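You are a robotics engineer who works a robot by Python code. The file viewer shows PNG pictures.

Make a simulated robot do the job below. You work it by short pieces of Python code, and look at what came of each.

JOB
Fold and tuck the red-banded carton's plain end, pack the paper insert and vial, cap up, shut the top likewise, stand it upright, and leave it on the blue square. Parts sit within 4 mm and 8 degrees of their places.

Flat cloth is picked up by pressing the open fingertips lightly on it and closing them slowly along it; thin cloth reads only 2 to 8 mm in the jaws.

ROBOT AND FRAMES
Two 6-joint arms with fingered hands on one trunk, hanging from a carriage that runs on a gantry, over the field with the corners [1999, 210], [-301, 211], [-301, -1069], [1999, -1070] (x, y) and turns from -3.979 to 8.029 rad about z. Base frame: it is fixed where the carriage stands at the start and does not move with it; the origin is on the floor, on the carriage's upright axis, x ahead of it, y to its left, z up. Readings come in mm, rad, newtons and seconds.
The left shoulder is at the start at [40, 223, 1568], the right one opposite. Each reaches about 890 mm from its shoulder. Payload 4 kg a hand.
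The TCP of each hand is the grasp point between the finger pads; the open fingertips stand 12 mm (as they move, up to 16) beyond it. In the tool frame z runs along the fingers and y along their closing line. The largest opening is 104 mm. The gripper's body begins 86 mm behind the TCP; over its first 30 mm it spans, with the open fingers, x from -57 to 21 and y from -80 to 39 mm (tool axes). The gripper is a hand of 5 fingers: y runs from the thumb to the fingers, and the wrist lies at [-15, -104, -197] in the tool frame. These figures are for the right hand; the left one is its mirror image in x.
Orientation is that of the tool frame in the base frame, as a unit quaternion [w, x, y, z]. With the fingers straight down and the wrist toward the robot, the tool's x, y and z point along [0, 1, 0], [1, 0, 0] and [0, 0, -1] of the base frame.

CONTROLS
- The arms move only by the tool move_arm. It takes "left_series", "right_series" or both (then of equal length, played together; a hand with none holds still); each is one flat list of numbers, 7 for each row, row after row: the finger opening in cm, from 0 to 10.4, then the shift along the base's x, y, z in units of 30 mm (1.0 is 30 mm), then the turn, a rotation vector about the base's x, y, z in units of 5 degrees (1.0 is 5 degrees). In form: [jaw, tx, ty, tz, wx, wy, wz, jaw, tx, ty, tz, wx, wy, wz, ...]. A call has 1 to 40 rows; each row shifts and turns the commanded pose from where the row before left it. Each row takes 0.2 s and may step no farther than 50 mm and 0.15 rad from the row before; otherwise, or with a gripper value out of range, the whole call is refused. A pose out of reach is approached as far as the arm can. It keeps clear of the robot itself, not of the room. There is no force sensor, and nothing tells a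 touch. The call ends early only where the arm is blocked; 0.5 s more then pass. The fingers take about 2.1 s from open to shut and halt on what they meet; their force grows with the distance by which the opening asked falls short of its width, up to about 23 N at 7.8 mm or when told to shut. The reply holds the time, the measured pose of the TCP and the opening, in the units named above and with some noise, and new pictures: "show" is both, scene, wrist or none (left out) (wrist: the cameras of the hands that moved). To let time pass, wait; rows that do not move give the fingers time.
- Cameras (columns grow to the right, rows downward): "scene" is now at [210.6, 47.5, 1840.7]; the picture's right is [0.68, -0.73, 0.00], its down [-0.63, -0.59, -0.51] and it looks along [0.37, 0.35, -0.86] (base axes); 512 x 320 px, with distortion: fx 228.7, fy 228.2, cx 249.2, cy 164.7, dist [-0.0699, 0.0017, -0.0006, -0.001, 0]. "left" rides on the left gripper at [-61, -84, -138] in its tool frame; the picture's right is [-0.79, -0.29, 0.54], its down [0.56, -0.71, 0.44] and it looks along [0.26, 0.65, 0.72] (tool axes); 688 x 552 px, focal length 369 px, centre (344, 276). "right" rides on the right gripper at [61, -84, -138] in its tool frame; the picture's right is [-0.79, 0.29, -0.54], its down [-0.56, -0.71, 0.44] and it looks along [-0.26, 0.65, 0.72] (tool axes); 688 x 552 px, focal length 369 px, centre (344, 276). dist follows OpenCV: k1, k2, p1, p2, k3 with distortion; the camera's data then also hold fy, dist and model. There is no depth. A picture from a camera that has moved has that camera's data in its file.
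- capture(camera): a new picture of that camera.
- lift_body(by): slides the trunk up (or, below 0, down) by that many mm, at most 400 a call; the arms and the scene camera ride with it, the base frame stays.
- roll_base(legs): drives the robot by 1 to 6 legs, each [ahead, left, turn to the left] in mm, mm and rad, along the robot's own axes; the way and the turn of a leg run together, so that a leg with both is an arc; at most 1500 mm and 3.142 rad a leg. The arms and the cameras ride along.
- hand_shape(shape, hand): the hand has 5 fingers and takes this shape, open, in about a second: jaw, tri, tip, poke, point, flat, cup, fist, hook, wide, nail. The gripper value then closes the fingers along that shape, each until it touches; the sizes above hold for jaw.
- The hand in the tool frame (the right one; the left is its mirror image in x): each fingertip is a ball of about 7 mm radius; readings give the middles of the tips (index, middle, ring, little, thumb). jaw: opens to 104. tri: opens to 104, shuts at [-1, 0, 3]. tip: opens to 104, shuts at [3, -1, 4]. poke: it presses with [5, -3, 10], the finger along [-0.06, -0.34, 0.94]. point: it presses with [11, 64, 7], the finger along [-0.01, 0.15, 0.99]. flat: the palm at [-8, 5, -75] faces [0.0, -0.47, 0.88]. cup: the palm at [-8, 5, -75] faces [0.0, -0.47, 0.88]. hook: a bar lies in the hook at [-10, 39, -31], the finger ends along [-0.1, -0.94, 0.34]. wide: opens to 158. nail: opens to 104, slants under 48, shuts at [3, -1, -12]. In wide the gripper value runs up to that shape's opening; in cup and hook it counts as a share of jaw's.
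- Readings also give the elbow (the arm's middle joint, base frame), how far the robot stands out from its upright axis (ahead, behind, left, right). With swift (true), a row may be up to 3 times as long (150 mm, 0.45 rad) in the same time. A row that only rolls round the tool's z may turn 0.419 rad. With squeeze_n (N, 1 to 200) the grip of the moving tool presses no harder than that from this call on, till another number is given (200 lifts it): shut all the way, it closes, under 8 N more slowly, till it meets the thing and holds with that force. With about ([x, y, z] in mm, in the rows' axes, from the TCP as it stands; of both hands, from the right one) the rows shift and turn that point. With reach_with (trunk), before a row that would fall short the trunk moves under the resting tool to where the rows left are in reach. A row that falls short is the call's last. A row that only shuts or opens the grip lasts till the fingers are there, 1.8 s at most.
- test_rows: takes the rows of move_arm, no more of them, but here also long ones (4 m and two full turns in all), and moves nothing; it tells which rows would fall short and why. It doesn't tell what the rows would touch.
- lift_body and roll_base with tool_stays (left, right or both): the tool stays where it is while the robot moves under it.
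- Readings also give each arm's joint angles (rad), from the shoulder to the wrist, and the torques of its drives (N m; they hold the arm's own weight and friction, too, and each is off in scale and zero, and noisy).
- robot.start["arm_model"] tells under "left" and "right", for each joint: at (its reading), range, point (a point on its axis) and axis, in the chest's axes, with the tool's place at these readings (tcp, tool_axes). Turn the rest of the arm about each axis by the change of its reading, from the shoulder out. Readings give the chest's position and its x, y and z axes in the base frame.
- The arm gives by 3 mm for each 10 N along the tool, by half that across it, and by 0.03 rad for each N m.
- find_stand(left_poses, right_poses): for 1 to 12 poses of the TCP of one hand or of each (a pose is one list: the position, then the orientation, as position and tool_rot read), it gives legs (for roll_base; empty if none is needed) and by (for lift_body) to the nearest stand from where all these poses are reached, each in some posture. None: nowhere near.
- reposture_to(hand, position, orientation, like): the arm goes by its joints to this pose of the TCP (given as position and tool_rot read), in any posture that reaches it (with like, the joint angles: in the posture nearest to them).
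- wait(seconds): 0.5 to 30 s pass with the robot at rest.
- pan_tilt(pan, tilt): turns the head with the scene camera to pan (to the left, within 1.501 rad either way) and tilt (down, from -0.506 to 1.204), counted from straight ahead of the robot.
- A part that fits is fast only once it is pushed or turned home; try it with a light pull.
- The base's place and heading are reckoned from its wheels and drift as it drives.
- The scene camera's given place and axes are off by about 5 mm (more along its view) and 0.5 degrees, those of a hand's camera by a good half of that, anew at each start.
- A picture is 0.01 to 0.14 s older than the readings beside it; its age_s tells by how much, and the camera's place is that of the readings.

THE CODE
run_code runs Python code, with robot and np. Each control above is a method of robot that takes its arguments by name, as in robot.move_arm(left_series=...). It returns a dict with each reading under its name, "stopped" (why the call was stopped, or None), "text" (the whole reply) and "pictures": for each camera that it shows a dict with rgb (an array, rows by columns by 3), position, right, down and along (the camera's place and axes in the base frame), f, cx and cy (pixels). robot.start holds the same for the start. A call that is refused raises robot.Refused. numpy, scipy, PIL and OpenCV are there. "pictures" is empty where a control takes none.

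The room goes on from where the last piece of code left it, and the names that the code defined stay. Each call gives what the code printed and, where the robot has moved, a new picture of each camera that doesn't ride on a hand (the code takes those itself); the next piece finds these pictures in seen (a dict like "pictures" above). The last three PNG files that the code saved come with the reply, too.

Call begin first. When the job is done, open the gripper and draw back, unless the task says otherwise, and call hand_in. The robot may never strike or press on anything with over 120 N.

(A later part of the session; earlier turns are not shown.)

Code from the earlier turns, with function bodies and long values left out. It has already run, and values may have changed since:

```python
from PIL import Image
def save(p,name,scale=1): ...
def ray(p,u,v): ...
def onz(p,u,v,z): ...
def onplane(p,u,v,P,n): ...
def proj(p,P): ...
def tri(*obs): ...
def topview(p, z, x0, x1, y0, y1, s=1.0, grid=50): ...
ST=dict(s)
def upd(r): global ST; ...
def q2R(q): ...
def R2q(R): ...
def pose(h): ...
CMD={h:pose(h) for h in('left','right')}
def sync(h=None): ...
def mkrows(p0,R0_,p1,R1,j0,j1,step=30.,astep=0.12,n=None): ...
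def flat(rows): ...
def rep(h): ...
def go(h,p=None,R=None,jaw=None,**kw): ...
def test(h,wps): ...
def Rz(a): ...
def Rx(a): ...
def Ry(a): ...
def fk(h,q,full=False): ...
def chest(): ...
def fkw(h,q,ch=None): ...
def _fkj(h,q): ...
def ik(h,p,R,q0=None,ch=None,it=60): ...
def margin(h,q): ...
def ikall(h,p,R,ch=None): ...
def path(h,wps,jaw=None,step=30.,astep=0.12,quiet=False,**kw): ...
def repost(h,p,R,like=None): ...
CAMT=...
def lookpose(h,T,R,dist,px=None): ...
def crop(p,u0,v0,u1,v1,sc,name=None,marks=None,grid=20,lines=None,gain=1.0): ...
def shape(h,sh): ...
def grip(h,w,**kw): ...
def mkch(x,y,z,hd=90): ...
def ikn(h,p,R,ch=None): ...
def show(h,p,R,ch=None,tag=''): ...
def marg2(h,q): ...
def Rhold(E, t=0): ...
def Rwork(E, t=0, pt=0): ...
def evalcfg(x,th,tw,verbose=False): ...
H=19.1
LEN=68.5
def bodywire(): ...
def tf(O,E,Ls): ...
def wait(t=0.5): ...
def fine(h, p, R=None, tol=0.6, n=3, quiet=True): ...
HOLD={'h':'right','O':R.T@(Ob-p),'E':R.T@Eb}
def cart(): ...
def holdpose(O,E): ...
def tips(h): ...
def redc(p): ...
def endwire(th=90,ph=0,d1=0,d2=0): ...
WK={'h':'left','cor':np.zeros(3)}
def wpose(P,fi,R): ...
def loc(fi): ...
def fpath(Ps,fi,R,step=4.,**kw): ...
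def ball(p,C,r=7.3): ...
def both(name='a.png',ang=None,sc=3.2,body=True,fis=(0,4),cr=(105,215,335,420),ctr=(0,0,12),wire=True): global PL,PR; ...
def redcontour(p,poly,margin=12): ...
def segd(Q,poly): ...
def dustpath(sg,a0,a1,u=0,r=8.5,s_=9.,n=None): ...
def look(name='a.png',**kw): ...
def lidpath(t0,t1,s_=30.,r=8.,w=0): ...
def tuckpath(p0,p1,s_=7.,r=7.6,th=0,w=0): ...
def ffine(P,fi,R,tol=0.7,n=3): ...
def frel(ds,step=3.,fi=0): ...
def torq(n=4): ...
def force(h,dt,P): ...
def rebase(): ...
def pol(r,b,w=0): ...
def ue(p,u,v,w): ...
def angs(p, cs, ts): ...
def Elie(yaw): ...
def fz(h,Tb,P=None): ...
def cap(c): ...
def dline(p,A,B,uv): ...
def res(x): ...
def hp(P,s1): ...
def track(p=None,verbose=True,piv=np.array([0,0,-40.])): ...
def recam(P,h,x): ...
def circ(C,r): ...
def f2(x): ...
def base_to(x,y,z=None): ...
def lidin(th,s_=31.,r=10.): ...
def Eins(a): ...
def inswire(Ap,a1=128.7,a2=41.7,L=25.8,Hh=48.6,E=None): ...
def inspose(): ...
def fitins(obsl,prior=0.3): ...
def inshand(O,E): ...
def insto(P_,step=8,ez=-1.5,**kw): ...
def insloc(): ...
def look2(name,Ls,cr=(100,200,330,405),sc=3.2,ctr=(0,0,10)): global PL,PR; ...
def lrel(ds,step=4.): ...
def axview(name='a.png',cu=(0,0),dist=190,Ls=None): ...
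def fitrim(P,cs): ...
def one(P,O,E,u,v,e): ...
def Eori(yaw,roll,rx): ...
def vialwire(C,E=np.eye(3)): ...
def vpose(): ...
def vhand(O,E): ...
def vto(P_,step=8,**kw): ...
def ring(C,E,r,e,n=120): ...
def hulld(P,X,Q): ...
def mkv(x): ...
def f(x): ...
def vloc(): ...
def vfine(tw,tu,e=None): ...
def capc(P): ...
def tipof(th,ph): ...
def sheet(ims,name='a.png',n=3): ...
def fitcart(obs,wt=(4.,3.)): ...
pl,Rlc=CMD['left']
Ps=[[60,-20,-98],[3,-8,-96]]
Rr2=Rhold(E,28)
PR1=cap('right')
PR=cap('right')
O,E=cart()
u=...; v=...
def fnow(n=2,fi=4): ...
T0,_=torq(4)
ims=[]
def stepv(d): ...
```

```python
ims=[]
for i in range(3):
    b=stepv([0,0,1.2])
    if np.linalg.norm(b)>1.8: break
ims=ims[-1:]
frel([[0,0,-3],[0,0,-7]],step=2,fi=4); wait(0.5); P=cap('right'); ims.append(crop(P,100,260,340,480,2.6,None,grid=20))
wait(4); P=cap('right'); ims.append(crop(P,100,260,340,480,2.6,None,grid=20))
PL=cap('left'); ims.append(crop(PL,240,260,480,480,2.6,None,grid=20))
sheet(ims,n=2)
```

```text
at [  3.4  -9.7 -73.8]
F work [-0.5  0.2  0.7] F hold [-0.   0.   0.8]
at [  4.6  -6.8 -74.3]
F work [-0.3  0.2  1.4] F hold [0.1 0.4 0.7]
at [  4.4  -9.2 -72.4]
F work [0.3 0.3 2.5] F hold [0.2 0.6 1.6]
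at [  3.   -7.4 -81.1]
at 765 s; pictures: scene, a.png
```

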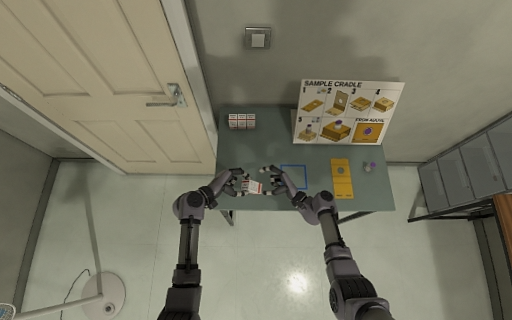

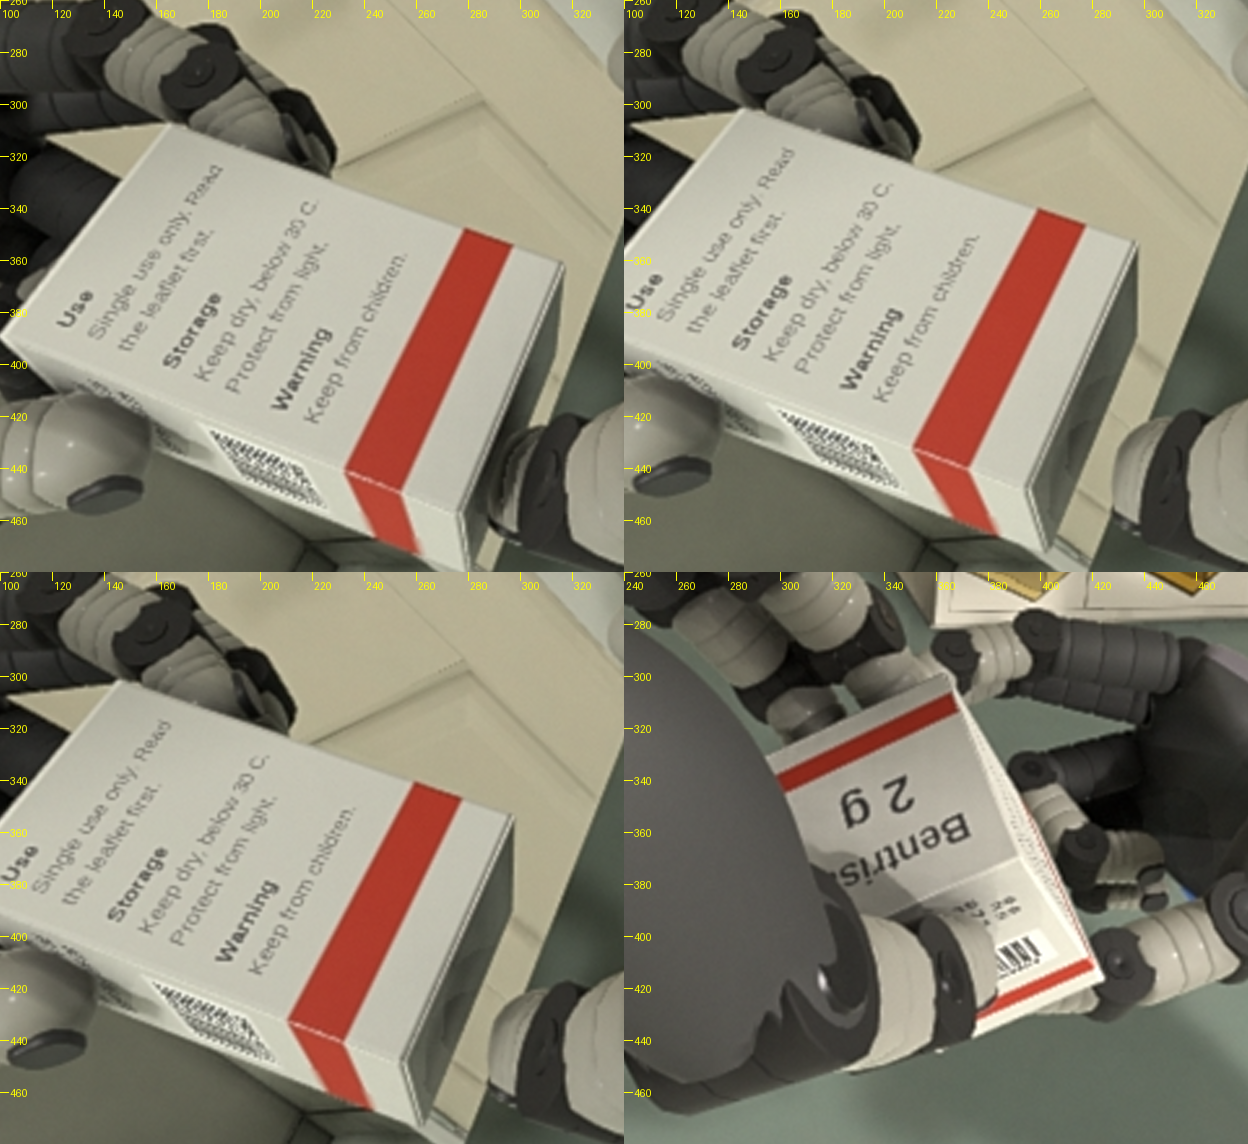

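```python
frel([[0,0,-12],[70,0,-5]],step=10,fi=4)
pr,Rr=CMD['right']; Rr3=Rhold(Ry(-45)@Rx(-5),-12)
print(cart()[1].round(2), Rr3.round(2))
wp=[(np.array([680,30,1010.]),Rr3)]
t=test('right',wp); print(t[:100])
```

```text
at [ 74.1  -9.1 -97.5]
[[ 0.74  0.07 -0.67]
 [-0.1   0.99 -0.  ]
 [ 0.67  0.07  0.74]] [[-0.84  0.06 -0.55]
 [ 0.09  1.   -0.02]
 [ 0.54 -0.06 -0.84]]
every row is in reach
right fingertips at the last pose, as now bent (base frame): [[673.0, 70.0, 10
at 768 s; pictures: scene
```

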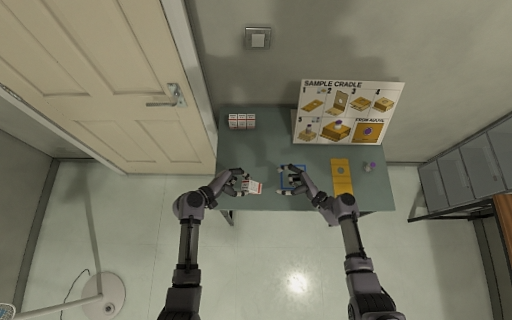

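```python
path('right',wp,step=20,quiet=True)
pl,Rlc=CMD['left']; go('left',pl+[0,25,-45],Rlc,step=6,quiet=True); wait(0.5)
base_to(855,-400)
print(cart(), ST['left_gripper_width'], ST['left_joint angles'])
PR=cap('right'); PL=cap('left')
sheet([Image.fromarray(np.asarray(PL['rgb'])),Image.fromarray(np.asarray(PR['rgb']))],n=2)
```

```text
[860.0, -398.2, 1.597] [862.9, -399.7, 1510.9] R [1047.3   34.2 1012.1] L [832.4  70.9 943.4]
(array([824.819,  69.924, 946.398]), array([[ 0.739,  0.07 , -0.67 ],
       [-0.1  ,  0.995, -0.005],
       [ 0.667,  0.071,  0.742]])) 33.6 [0.047, -0.115, 0.0, 1.36, 1.044, -0.878, -0.337]
at 775 s; pictures: scene, a.png
```

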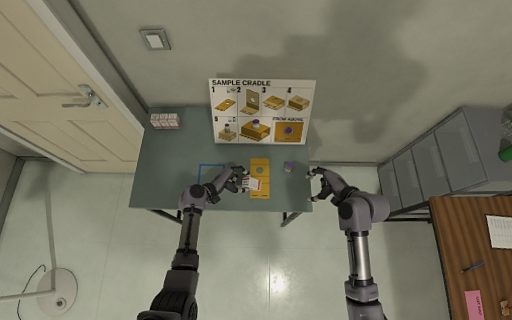

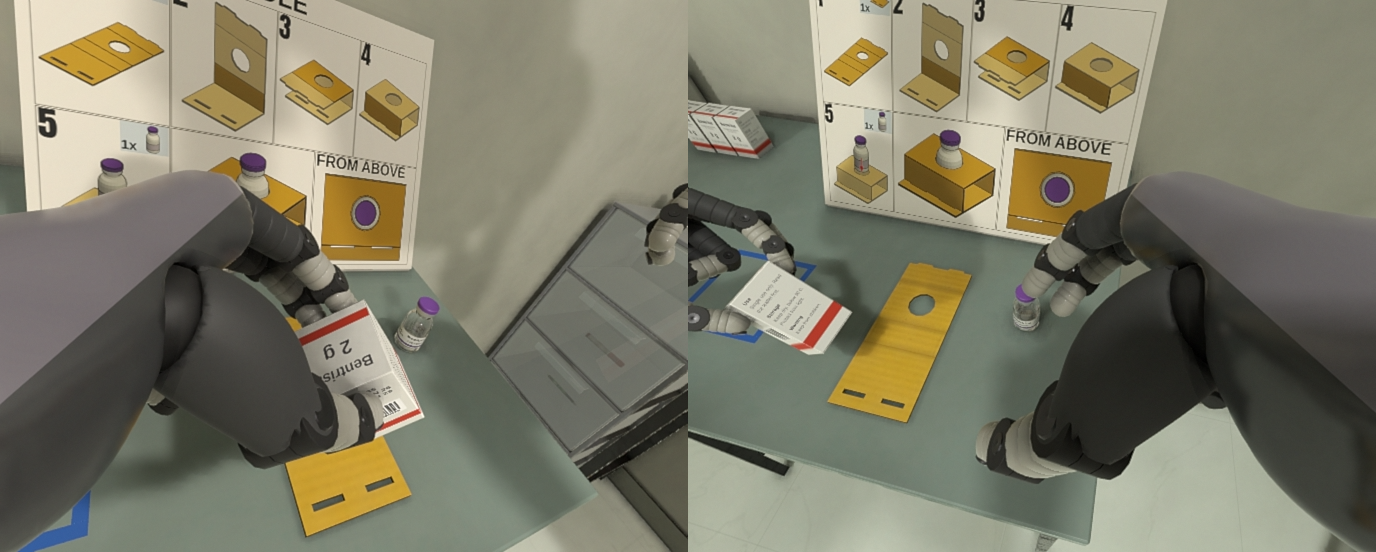

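```python
crop(PR,20,240,180,370,6,'a.png',grid=20)
print(seen['scene']['position'])
S=cap('scene'); crop(S,180,140,300,220,8,'b.png',grid=10)
```

```text
[ 856.3 -182.7 1773.1]
at 775 s; pictures: a.png, b.png
```

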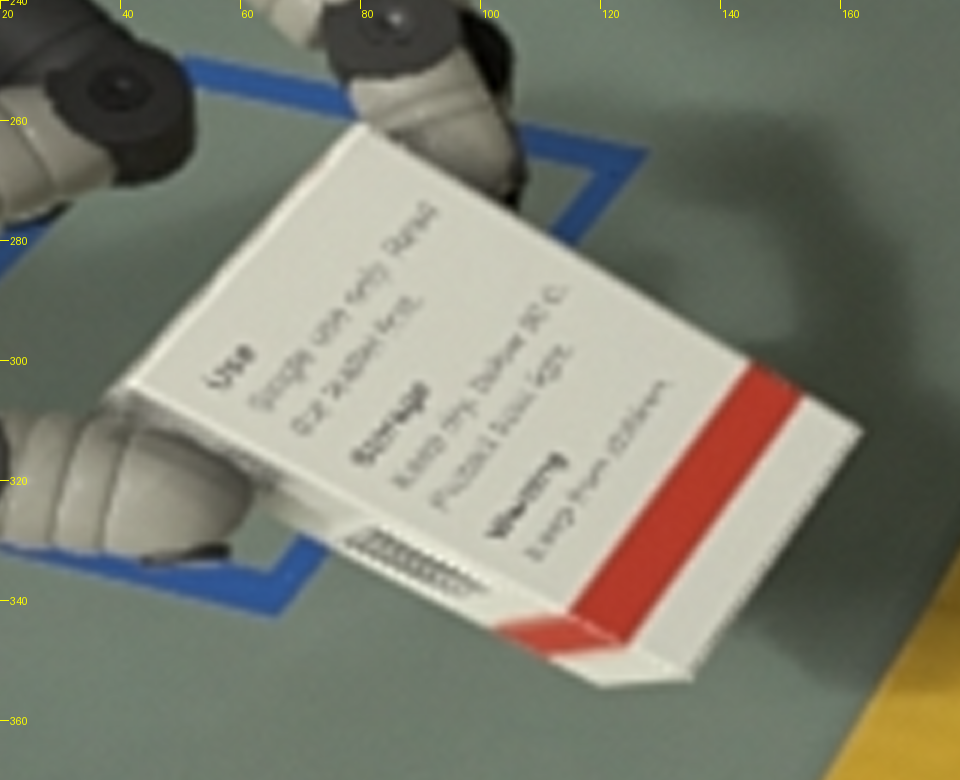

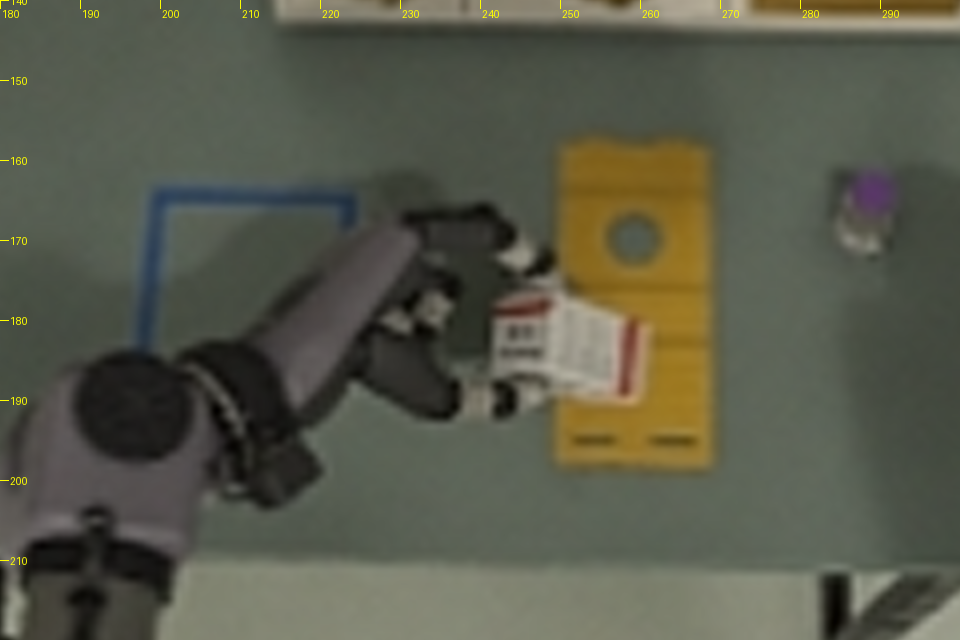

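```python
for uv in((128,265),(66,342.5)): print(onz(PR,*uv,797.5).round(1))
for uv in((198.7,163.2),(224.7,163.7)): print(onz(S,*uv,797.5).round(1))
O,E=fitcart([(PR,[H,H,0],(80,260.5)),(PR,[H,-H,0],(40.5,304)),(PR,[H,H,-LEN],(163,311.5)),(PR,[H,-H,-LEN],(135,353)),(PR,[-H,-H,-LEN],(120,354.5))],wt=(3,2))
print(O,E.round(3))
pl,Rlm=pose('left'); print('in tool',HOLD['O'].round(1),HOLD['E'].round(3))
```

```text
[725.4 194.5 797.5]
[725.4  78.5 797.5]
[614.2 199.  797.5]
[734.3 199.5 797.5]
fit [ 0.2 -1.7  0.2  0.2  0.6 -0.8] res [-0.  -0.   0.3 -0.  -0.  -0.4 -0.4 -0.   0.2  0.3]
[824.653  68.173 946.556] [[ 0.744  0.078 -0.663]
 [-0.113  0.994 -0.009]
 [ 0.658  0.082  0.748]]
in tool [ 1.8 -1.4 -7.9] [[-0.975  0.027 -0.221]
 [ 0.027  1.     0.005]
 [ 0.221 -0.001 -0.975]]
at 775 s; pictures: none, as the robot has not moved
```

```python
pl,Rlm=pose('left'); HOLD['O']=0.5*(HOLD['O']+Rlm.T@(O-pl)); HOLD['E']=Rlm.T@E
SQ=np.array([668.,136.5,797.5])
def place(al,h):
    E=Ry(-al); O=SQ+[-H,0,h]-E@np.array([-H,0,-LEN-0.5]); return holdpose(O,E)
wps=[place(41,60),place(41,25)]
print(test('left',wps+[place(a,4) for a in(41,30,20,10,0)]+[place(0,-2),place(0,80)])[:200])
for a in (41,0): show('left',*place(a,3))
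r=path('left',wps,step=8,astep=0.03,quiet=True); wait(0.5)
# right camera view
Rv=Rhold(Ry(-45),-5); pv,d=lookpose('right',SQ+[0,0,30],Rv,300); print(pv,d,Rv.round(2)); print(test('right',[(pv,Rv)]))
```

```text
left hand would fall short: row 3, 4, 5 (row 3: the arm is stretched; short by 23.0 mm and 0.0 rad; another posture of the arm reaches the last pose; with reach_with the robot looks for a place from w
 left [ 0.44  0.24  0.    0.6   1.6  -0.92 -0.73] err 37.4 m 0.57
 left [ 0.26 -0.08  0.    1.02  0.23 -0.64 -0.11] err 0.0 m 0.32
!! ['left hand out of reach, approached as far as the arm can: row 30 (row 30: the arm is stretched; short by 4.0 mm and 0.0 rad)']
left pos [622.5 137.2 906.1] err [-209.9   66.3  -37.3] aerr [-4.6  0.6  4.6] w 34.1 t 782.5
[805.714  57.149 858.723] [-0.599  0.545 -0.587] [[-0.77  0.   -0.64]
 [ 0.    1.    0.  ]
 [ 0.64  0.   -0.77]]
right hand would fall short: row 1, 2 (row 1: the arm would meet the robot's body; short by 8.0 mm and 0.0 rad; the last pose is in reach with the trunk moved by -50.0 mm; with reach_with the robot looks for a place from which the rows are in reach)
right fingertips at the last pose, as now bent (base frame): [[795.0, 97.0, 861.0], [810.0, 98.0, 849.0], [861.0, 51.0, 885.0], [877.0, 49.0, 879.0], [803.0, 18.0, 856.0]]
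at 783 s; pictures: scene
```

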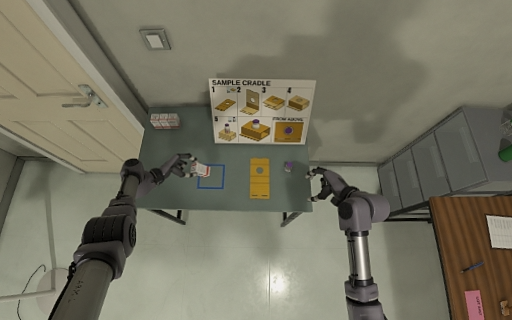

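```python
for bx,by,bz in((863,-330,1511),(863,-330,1480),(863,-350,1470),(880,-330,1480)):
    ch=mkch(bx,by,bz,91.5)
    for a,h in((41,3),(0,-2),(0,90)): show('left',*place(a,h),ch,tag=str((bx,by,bz,a,h)))
    for dist in (330,380):
        pv,d=lookpose('right',SQ+[0,0,30],Rv,dist,px=(150,300)); show('right',pv,Rv,ch,tag=str(pv.round()))
print(ST['chest position'],cart()[0])
```

```text
(863, -330, 1511, 41, 3) left [ 0.37  0.28  0.    0.56  1.69 -0.97 -0.85] err 0.1 m 0.52
(863, -330, 1511, 0, -2) left [ 0.04 -0.09  0.    1.28  0.22 -0.69 -0.11] err 0.1 m 0.32
(863, -330, 1511, 0, 90) left [-0.03 -0.11  0.    1.65  0.14 -0.98 -0.04] err 0.0 m 0.29
[846.  89. 891.] right [-0.12 -0.33  0.    1.42  0.49 -0.68 -0.18] err 0.1 m 0.07
[879.  69. 922.] right [-0.22 -0.3   0.    1.64  0.49 -0.81 -0.13] err 0.1 m 0.10
(863, -330, 1480, 41, 3) left [ 0.19  0.3   0.    0.96  1.57 -0.93 -0.57] err 0.0 m 0.70
(863, -330, 1480, 0, -2) left [ 0.   -0.09  0.    1.42  0.19 -0.79 -0.08] err 0.0 m 0.31
(863, -330, 1480, 0, 90) left [-0.03 -0.13  0.    1.75  0.13 -1.08 -0.03] err 0.0 m 0.28
[846.  89. 891.] right [-0.16 -0.37  0.    1.55  0.41 -0.77 -0.13] err 0.0 m 0.03
[879.  69. 922.] right [-0.25 -0.34  0.    1.75  0.43 -0.89 -0.1 ] err 0.0 m 0.06
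(863, -350, 1470, 41, 3) left [ 0.24  0.29  0.    0.93  1.54 -0.94 -0.54] err 0.0 m 0.69
(863, -350, 1470, 0, -2) left [ 0.06 -0.09  0.    1.39  0.18 -0.81 -0.07] err 0.0 m 0.31
(863, -350, 1470, 0, 90) left [ 0.03 -0.12  0.    1.71  0.12 -1.1  -0.02] err 0.0 m 0.28
[846.  89. 891.] right [-0.11 -0.37  0.    1.53  0.39 -0.79 -0.09] err 0.0 m 0.04
[879.  69. 922.] right [-0.19 -0.34  0.    1.74  0.4  -0.92 -0.06] err 0.0 m 0.06
(880, -330, 1480, 41, 3) left [ 0.22  0.32  0.    0.9   1.61 -0.96 -0.61] err 0.0 m 0.73
(880, -330, 1480, 0, -2) left [ 0.01 -0.05  0.    1.42  0.23 -0.79 -0.09] err 0.0 m 0.35
(880, -330, 1480, 0, 90) left [-0.03 -0.07  0.    1.75  0.17 -1.08 -0.02] err 0.0 m 0.33
[846.  89. 891.] right [-0.15 -0.4   0.    1.52  0.38 -0.75 -0.13] err 4.4 m 0.00
[879.  69. 922.] right [-0.24 -0.39  0.    1.73  0.39 -0.88 -0.11] err 0.1 m 0.01
[863.0, -399.7, 1511.0] [614.934 134.992 909.418]
at 783 s; pictures: none, as the robot has not moved
```

```python
sync(); p,R=place(41,60); go('left',p+[20,-40,15],R,step=8,quiet=True); wait(0.5)
base_to(860,-340,1480)
print(cart()[0].round(1),ST['left_gripper_width'])
print(test('left',[place(41,40)]+[place(a,4) for a in(41,30,20,10,0)]+[place(0,-2),place(0,80)])[:200])
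Rv=Rhold(Ry(-35),5)
for dist,px in((330,(150,300)),(380,(150,300)),(380,(180,330))):
    pv,d=lookpose('right',SQ+[0,0,30],Rv,dist,px=px); print(pv.round(),d.round(2)); print(test('right',[(pv,Rv)]))
```

```text
[862.8, -334.5, 1.59] [859.4, -336.1, 1480.6] R [1046.4  100.   980.5] L [647.7 164.2 904.8]
[640.2 162.1 908.1] 34.0
every row is in reach
left fingertips at the last pose, as now bent (base frame): [[680.0, 161.0, 937.0], [662.0, 161.0, 933.0], [629.0, 133.0, 996.0], [612.0, 131.0, 998.0], [671.0, 112.0, 936.0]]
[857.  89. 826.] [-0.84  0.4  -0.36]
every row is in reach
right fingertips at the last pose, as now bent (base frame): [[848.0, 127.0, 832.0], [857.0, 128.0, 815.0], [917.0, 81.0, 832.0], [930.0, 79.0, 821.0], [853.0, 48.0, 825.0]]
[899.  69. 844.] [-0.84  0.4  -0.36]
every row is in reach
right fingertips at the last pose, as now bent (base frame): [[890.0, 107.0, 850.0], [899.0, 108.0, 834.0], [959.0, 61.0, 850.0], [972.0, 59.0, 839.0], [895.0, 28.0, 843.0]]
[885.  77. 879.] [-0.81  0.38 -0.46]
every row is in reach
right fingertips at the last pose, as now bent (base frame): [[876.0, 115.0, 885.0], [886.0, 116.0, 868.0], [946.0, 69.0, 884.0], [959.0, 67.0, 874.0], [882.0, 36.0, 877.0]]
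at 788 s; pictures: scene
```

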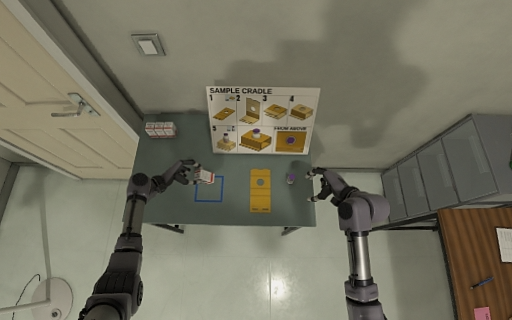

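```python
pv=np.array([850,60,915.]); wp=[(np.array([950,50,970.]),Rv),(pv,Rv)]
t=test('right',wp); print(t[:100])
if 'every row' in t: path('right',wp,step=20,quiet=True)
path('left',[place(41,20)],step=6,astep=0.03,quiet=True); wait(0.7)
def lookR(name='a.png',sc=6,wire=True):
    global PR
    PR=cap('right'); O,E=cart(); u,v=proj(PR,SQ+[0,0,35])
    sq=SQ+np.array([[57,59,0],[57,-59,0],[-57,-59,0],[-57,59,0],[57,59,0]])
    return crop(PR,int(u-85),int(v-75),int(u+85),int(v+85),sc,name,lines=(tf(O,E,bodywire())+[sq]) if wire else None,grid=10)
lookR(); print(cart()[0], cart()[1].round(3))
```

```text
every row is in reach
right fingertips at the last pose, as now bent (base frame): [[841.0, 98.0, 92
[615.522 135.353 883.632] [[ 0.756  0.004 -0.655]
 [-0.     1.     0.006]
 [ 0.655 -0.004  0.756]]
at 794 s; pictures: scene, a.png
```

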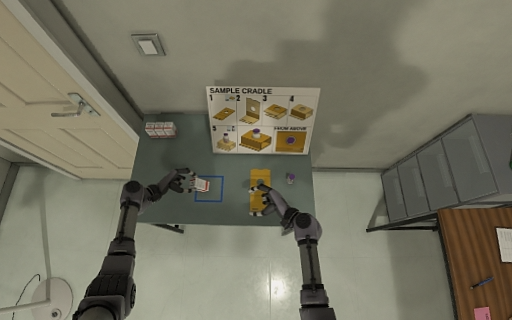

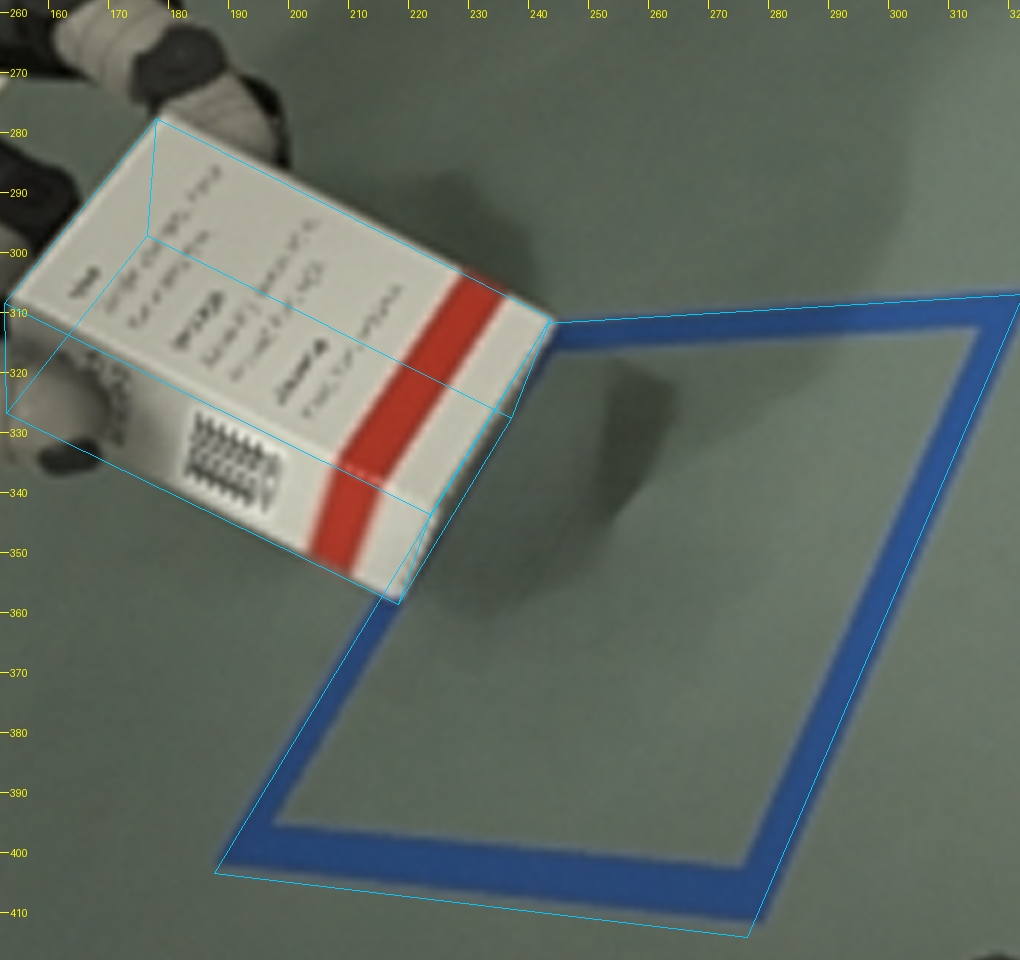

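```python
SQ=np.array([668.5,138,797.5])
path('left',[place(41,7)],step=4,astep=0.03,quiet=True); wait(0.4)
path('left',[place(a,6) for a in (34,27,20)],step=4,astep=0.03,quiet=True); wait(0.5)
a=lookR(None,sc=4)
path('left',[place(a_,6) for a_ in (14,7,0)],step=3,astep=0.025,quiet=True); wait(0.8)
b=lookR(None,sc=4); sheet([a,b],n=2); print(cart()[0], cart()[1].round(3), ST['left_gripper_width'])
u,v=proj(PR,SQ+[0,0,35]); crop(PR,int(u-50),int(v-58),int(u+50),int(v+58),8,'b.png',grid=10,gain=1.15)
```

```text
Traceback (most recent call last):
  File "code142", line 2, in <module>
    path('left',[place(41,7)],step=4,astep=0.03,quiet=True); wait(0.4)
                                                             ~~~~^^^^^
  File "code22", line 2, in wait
    def wait(t=0.5): return upd(robot.wait(seconds=t))
                                ~~~~~~~~~~^^^^^^^^^^^
Refused: 0.4 is not a number from 0.5 to 30
at 795 s; pictures: scene
```

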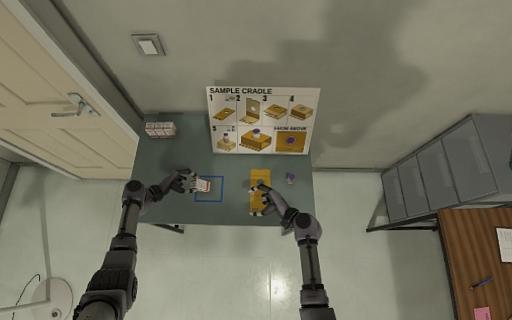

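```python
path('left',[place(a,6) for a in (34,27,20)],step=4,astep=0.03,quiet=True); wait(0.5)
a=lookR(None,sc=4)
path('left',[place(a_,6) for a_ in (14,7,0)],step=3,astep=0.025,quiet=True); wait(0.8)
b=lookR(None,sc=4); sheet([a,b],n=2); print(cart()[0], cart()[1].round(3), ST['left_gripper_width'])
u,v=proj(PR,SQ+[0,0,35]); crop(PR,int(u-50),int(v-58),int(u+50),int(v+58),8,'b.png',grid=10,gain=1.15)
```

```text
[666.632 139.071 873.191] [[ 1.    -0.006 -0.002]
 [ 0.006  1.    -0.003]
 [ 0.002  0.003  1.   ]] 32.5
at 803 s; pictures: scene, a.png, b.png
```

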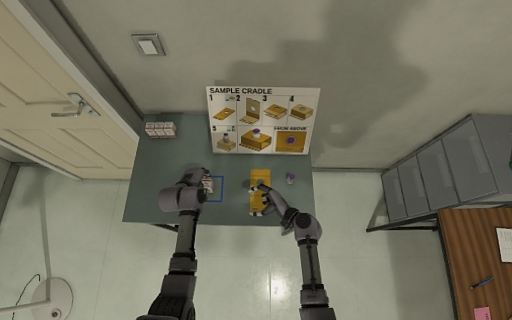

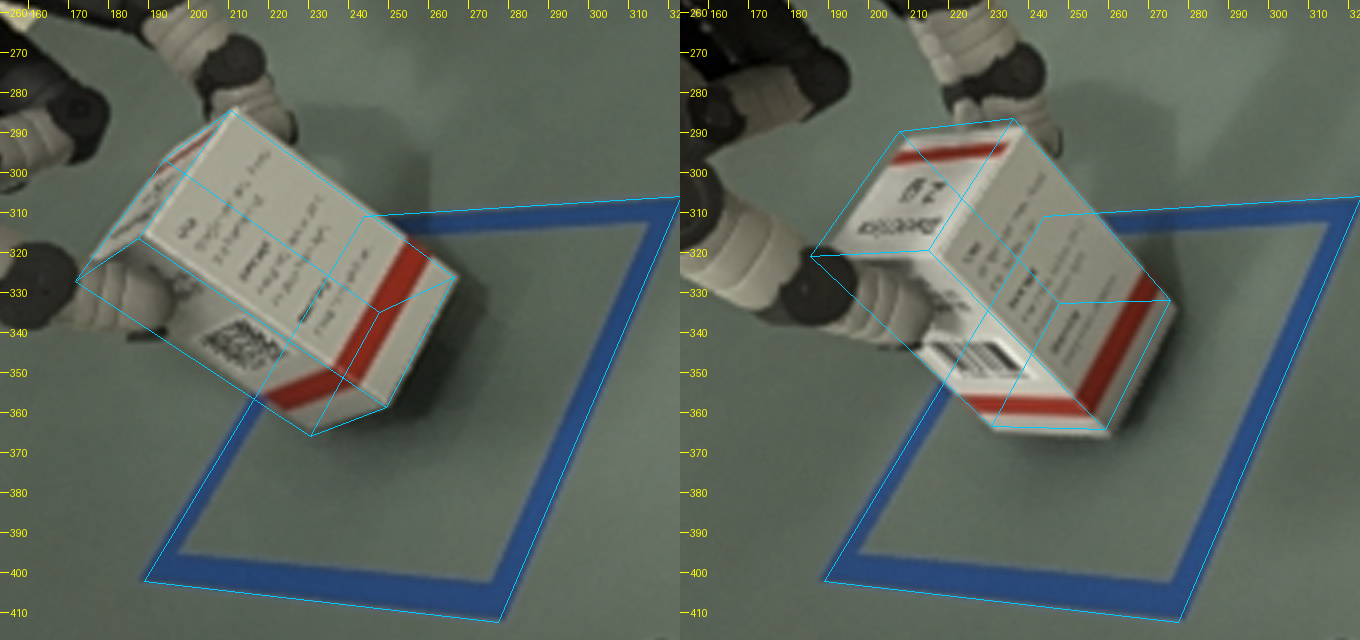

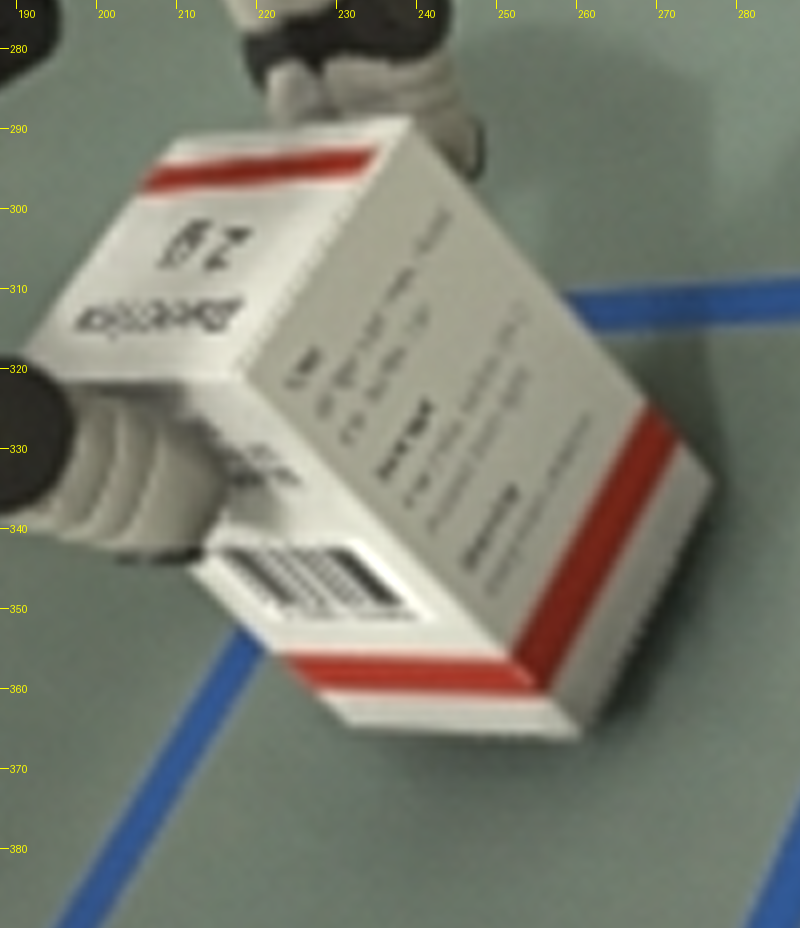

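```python
O,E=fitcart([(PR,[H,H,0],(239.3,288.7)),(PR,[-H,H,0],(210,291.3)),(PR,[H,-H,0],(217.8,321.3)),(PR,[H,H,-LEN],(277.3,334.3)),(PR,[H,-H,-LEN],(260.7,366.2)),(PR,[-H,-H,-LEN],(231.7,364.5))],wt=(3,2)); print(O,E.round(3))
Tb,_=torq(4); Tb=Tb
for i in range(8):
    p,R=CMD['left']; go('left',p+[0,0,-1.3],R,step=2,quiet=True); wait(0.5)
    f=fz('left',Tb); print(i,pose('left')[0].round(1),cart()[0][2].round(1),f.round(1))
    if abs(f[2])>1.6: break
PR=cap('right'); u,v=proj(PR,SQ+[0,0,35]); crop(PR,int(u-50),int(v-58),int(u+50),int(v+58),8,'b.png',grid=10,gain=1.15)
```

```text
fit [ 1.4 -0.  -2.2 -0.3  0.9 -0.4] res [-0.2 -0.2  0.2 -0.1 -0.1  0.  -0.3 -0.3 -0.   0.   0.2  0.4]
[668.004 139.047 871.014] [[ 1.     0.001  0.013]
 [-0.001  1.     0.002]
 [-0.013 -0.002  1.   ]]
0 [670.5 139.7 863.6] 871.0 [ 0.1  0.1 -0.2]
1 [670.2 139.5 862.9] 870.3 [ 0.   0.1 -0.1]
2 [670.7 140.9 861.4] 868.8 [ 0.1  0.2 -0.1]
3 [670.6 140.5 859.6] 867.0 [-0.   0.1 -0. ]
4 [670.7 140.8 858.2] 865.6 [-0.9  0.  -3.2]
at 815 s; pictures: scene, b.png
```

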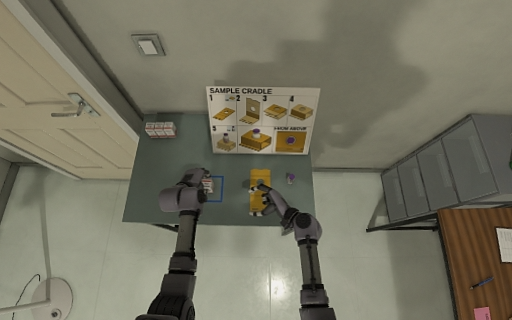

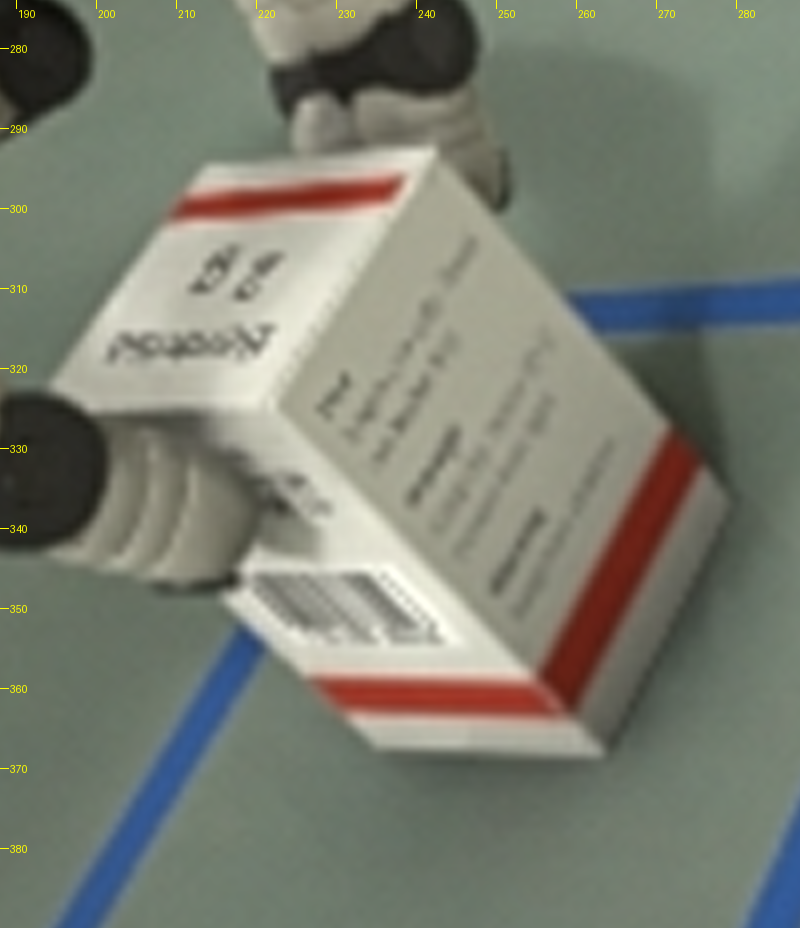

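```python
grip('left',3.7); wait(0.7); grip('left',4.6); wait(0.5); grip('left',7.0); wait(0.5)
p,R=CMD['left']; print(test('left',[(p+[0,0,40],R),(p+[-40,-30,120],R)])[:80])
path('left',[(p+[0,0,40],R)],step=8,quiet=True); path('left',[(p+[-40,-30,120],R)],step=15,quiet=True); wait(1.0)
PR=cap('right'); u,v=proj(PR,SQ+[0,0,35]); crop(PR,int(u-70),int(v-65),int(u+85),int(v+85),6,'a.png',grid=10,gain=1.15)
PL=cap('left'); u,v=proj(PL,SQ+[0,0,35]); print(u,v); Image.fromarray(np.asarray(PL['rgb'])).save('b.png')
```

```text
every row is in reach
left fingertips at the last pose, as now bent (base frame)
440.0696685038091 377.12844430339806
at 825 s; pictures: scene, a.png, b.png
```

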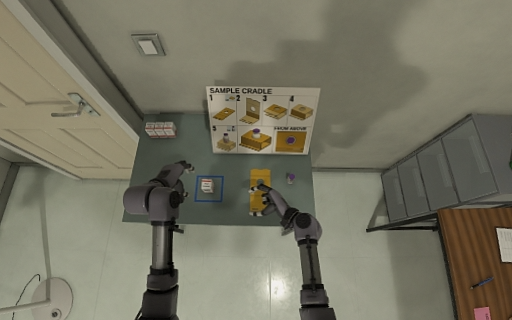

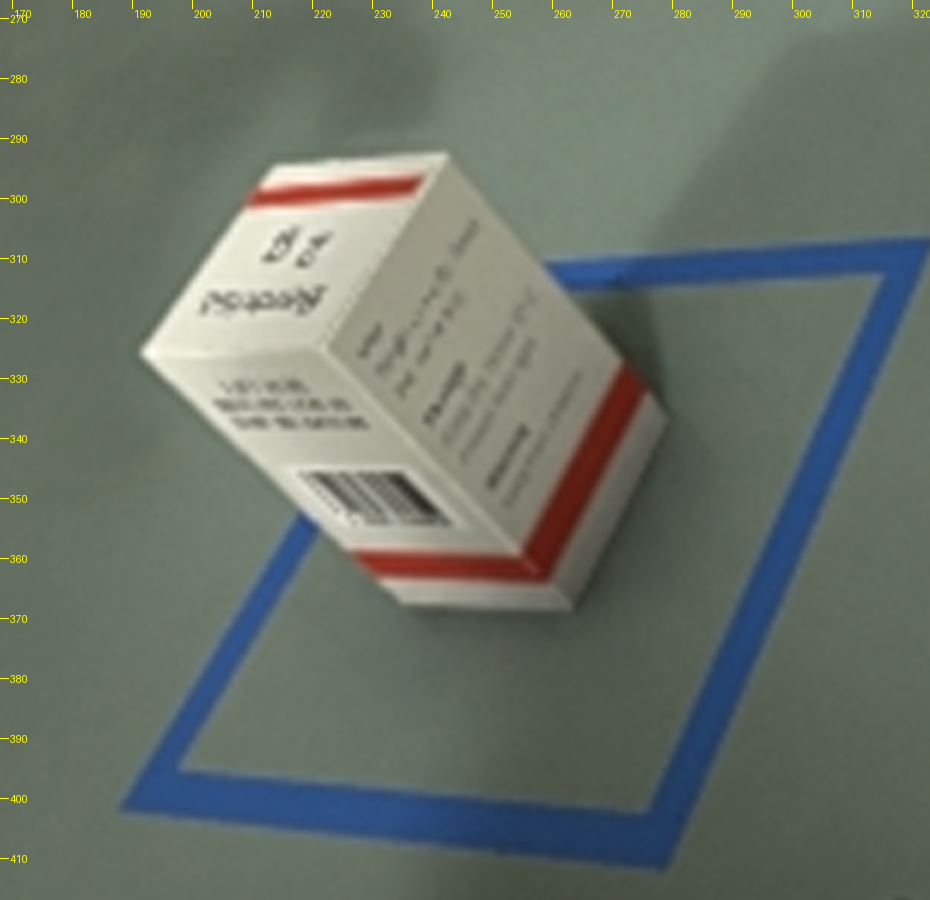

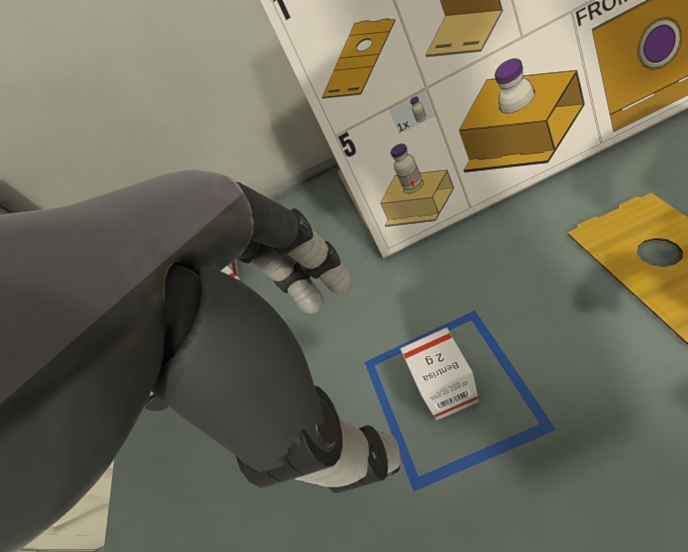

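```python
T=np.array([669,158,855.]); res=[]
cL,AL=CAMT['left']
for base in ((859,-336,1480),(780,-230,1480),(700,-200,1480)):
  ch=mkch(*base,91.1); best=[]
  for yaw in (-30,-50,-70,-90,-110):
    for t in (-30,-15,0):
      for pt in (-30,-15,0):
        R=Rwork(Rz(yaw),t,pt)
        for px in ((520,300),(600,400),(520,460)):
          p,d=lookpose('left',T,R,290,px=px)
          if p[2]<925 or -d[1]<0.25: continue
          q,e=ikn('left',p,R,ch)
          if e<1 and margin('left',q)>0.2 and q[3]>0.6: best.append((round(-d[1],2),yaw,t,pt,px,p.round(),q.round(2)))
  best.sort(key=lambda b:-b[0]); print(base)
  for b in best[:4]: print('  ',b)
```

```text
(859, -336, 1480)
(780, -230, 1480)
   (np.float64(0.46), -30, -15, -30, (600, 400), array([627., 303., 939.]), array([ 0.67, -0.14,  0.  ,  0.79,  0.18, -1.47, -0.46]))
   (np.float64(0.37), -50, -30, -15, (520, 460), array([678., 276., 956.]), array([ 0.62, -0.12,  0.  ,  0.9 ,  0.54, -1.61, -0.72]))
   (np.float64(0.36), -30, -30, -15, (600, 400), array([585., 290., 928.]), array([ 0.55,  0.08,  0.  ,  0.93,  0.71, -1.45, -0.55]))
   (np.float64(0.33), -90, -15, 0, (600, 400), array([705., 277., 975.]), array([ 0.63, -0.19,  0.  ,  0.96,  0.52, -1.74, -1.33]))
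(700, -200, 1480)
   (np.float64(0.49), -50, -30, -15, (600, 400), array([635., 311., 928.]), array([ 0.72, -0.17,  0.  ,  0.61,  0.51, -1.43, -0.77]))
   (np.float64(0.36), -30, -30, -15, (600, 400), array([585., 290., 928.]), array([ 0.4 , -0.08,  0.  ,  1.16,  0.56, -1.47, -0.44]))
   (np.float64(0.32), -50, -30, 0, (600, 400), array([602., 293., 940.]), array([ 0.41, -0.05,  0.  ,  1.16,  0.75, -1.49, -0.72]))
   (np.float64(0.31), -50, -30, -15, (520, 300), array([579., 260., 927.]), array([ 0.45, -0.09,  0.  ,  1.08,  0.55, -1.64, -0.73]))
at 825 s; pictures: none, as the robot has not moved
```

```python
Rp=Rwork(np.eye(3),25)
wp=[(np.array([900,30,980.]),Rv),(np.array([1030,-60,1050.]),Rp)]
t=test('right',wp); print(t[:150])
if 'every row' in t:
    path('right',wp,step=25,quiet=True); grip('left',2.0); base_to(705,-205)
    R=Rwork(Rz(-30),-30,-15); p=np.array([580,290,935.])
    wl=[(np.array([540,270,970.]),R),(p,R)]
    print(test('left',wl))
```

```text
every row is in reach
right fingertips at the last pose, as now bent (base frame): [[1019.0, -21.0, 1050.0], [1036.0, -20.0, 1042.0], [1076.0, -67.0, 
[702.1, -211.6, 1.591] [700.4, -208.6, 1479.6] R [ 869.4   65.6 1048.7] L [471.4 237.1 977.2]
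every row is in reach
left fingertips at the last pose, as now bent (base frame): [[598.0, 298.0, 932.0], [585.0, 305.0, 923.0], [541.0, 322.0, 971.0], [526.0, 329.0, 969.0], [571.0, 274.0, 937.0]]
at 831 s; pictures: scene
```

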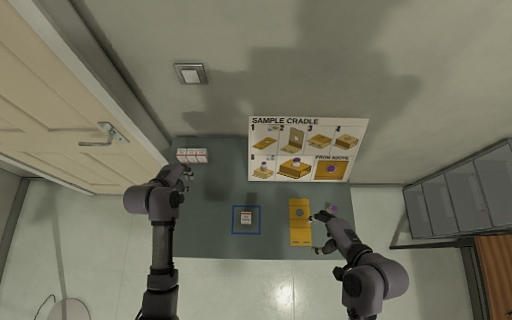

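```python
path('left',wl,step=15,astep=0.1,quiet=True); wait(0.8)
PL=cap('left'); u,v=proj(PL,SQ+[0,0,40]); print(u,v,PL['position'])
Image.fromarray(np.asarray(PL['rgb'])).save('b.png')
crop(PL,int(u-70),int(v-70),int(min(688,u+70)),int(v+70),7,'a.png',grid=10,gain=1.2)
```

```text
602.8108221722631 424.8285968511442 [ 542.854  260.932 1097.383]
at 836 s; pictures: scene, b.png, a.png
```

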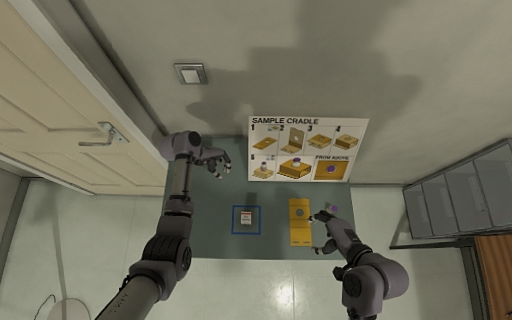

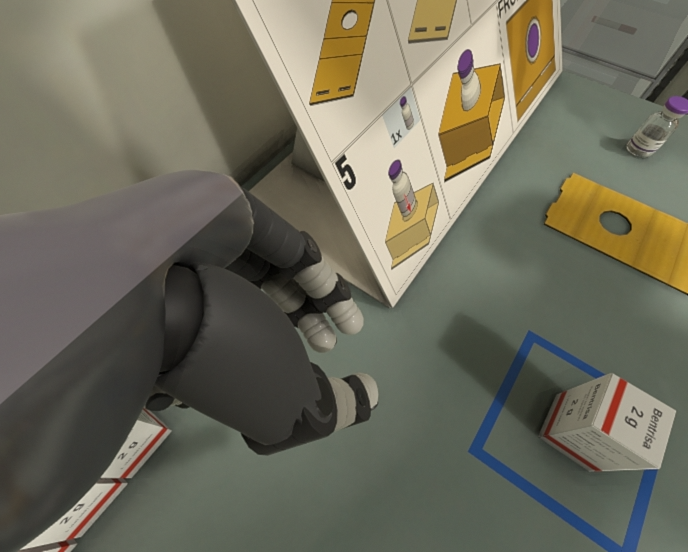

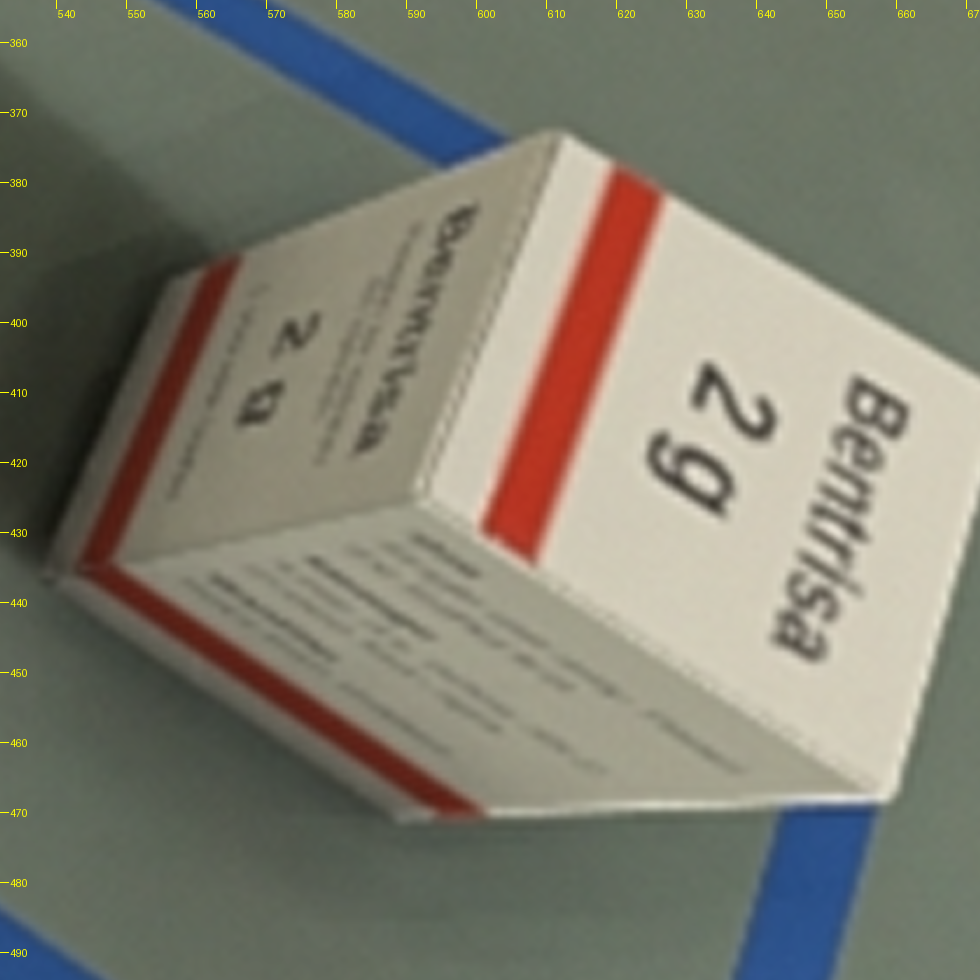

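```python
wl2=[(np.array([530,250,990.]),CMD['left'][1]),(np.array([450,130,1060.]),Rwork(np.eye(3),-15))]
t=test('left',wl2); print(t[:100])
if 'every row' in t: path('left',wl2,step=20,quiet=True)
base_to(705,-420)
grip('left',9.0); grip('right',9.0); wait(3)
S=cap('scene'); crop(S,160,100,370,235,6,'a.png',grid=0)
print(pose('left')[0],pose('right')[0])
```

```text
every row is in reach
left fingertips at the last pose, as now bent (base frame): [[459.0, 147.0, 10
[707.4, -415.0, 1.594] [705.1, -414.7, 1480.7] R [ 875.1 -141.5 1049.5] L [ 456.1  -75.4 1060.9]
[ 454.2  -74.3 1061.7] [ 875.3 -140.9 1047.6]
at 849 s; pictures: scene, a.png
```

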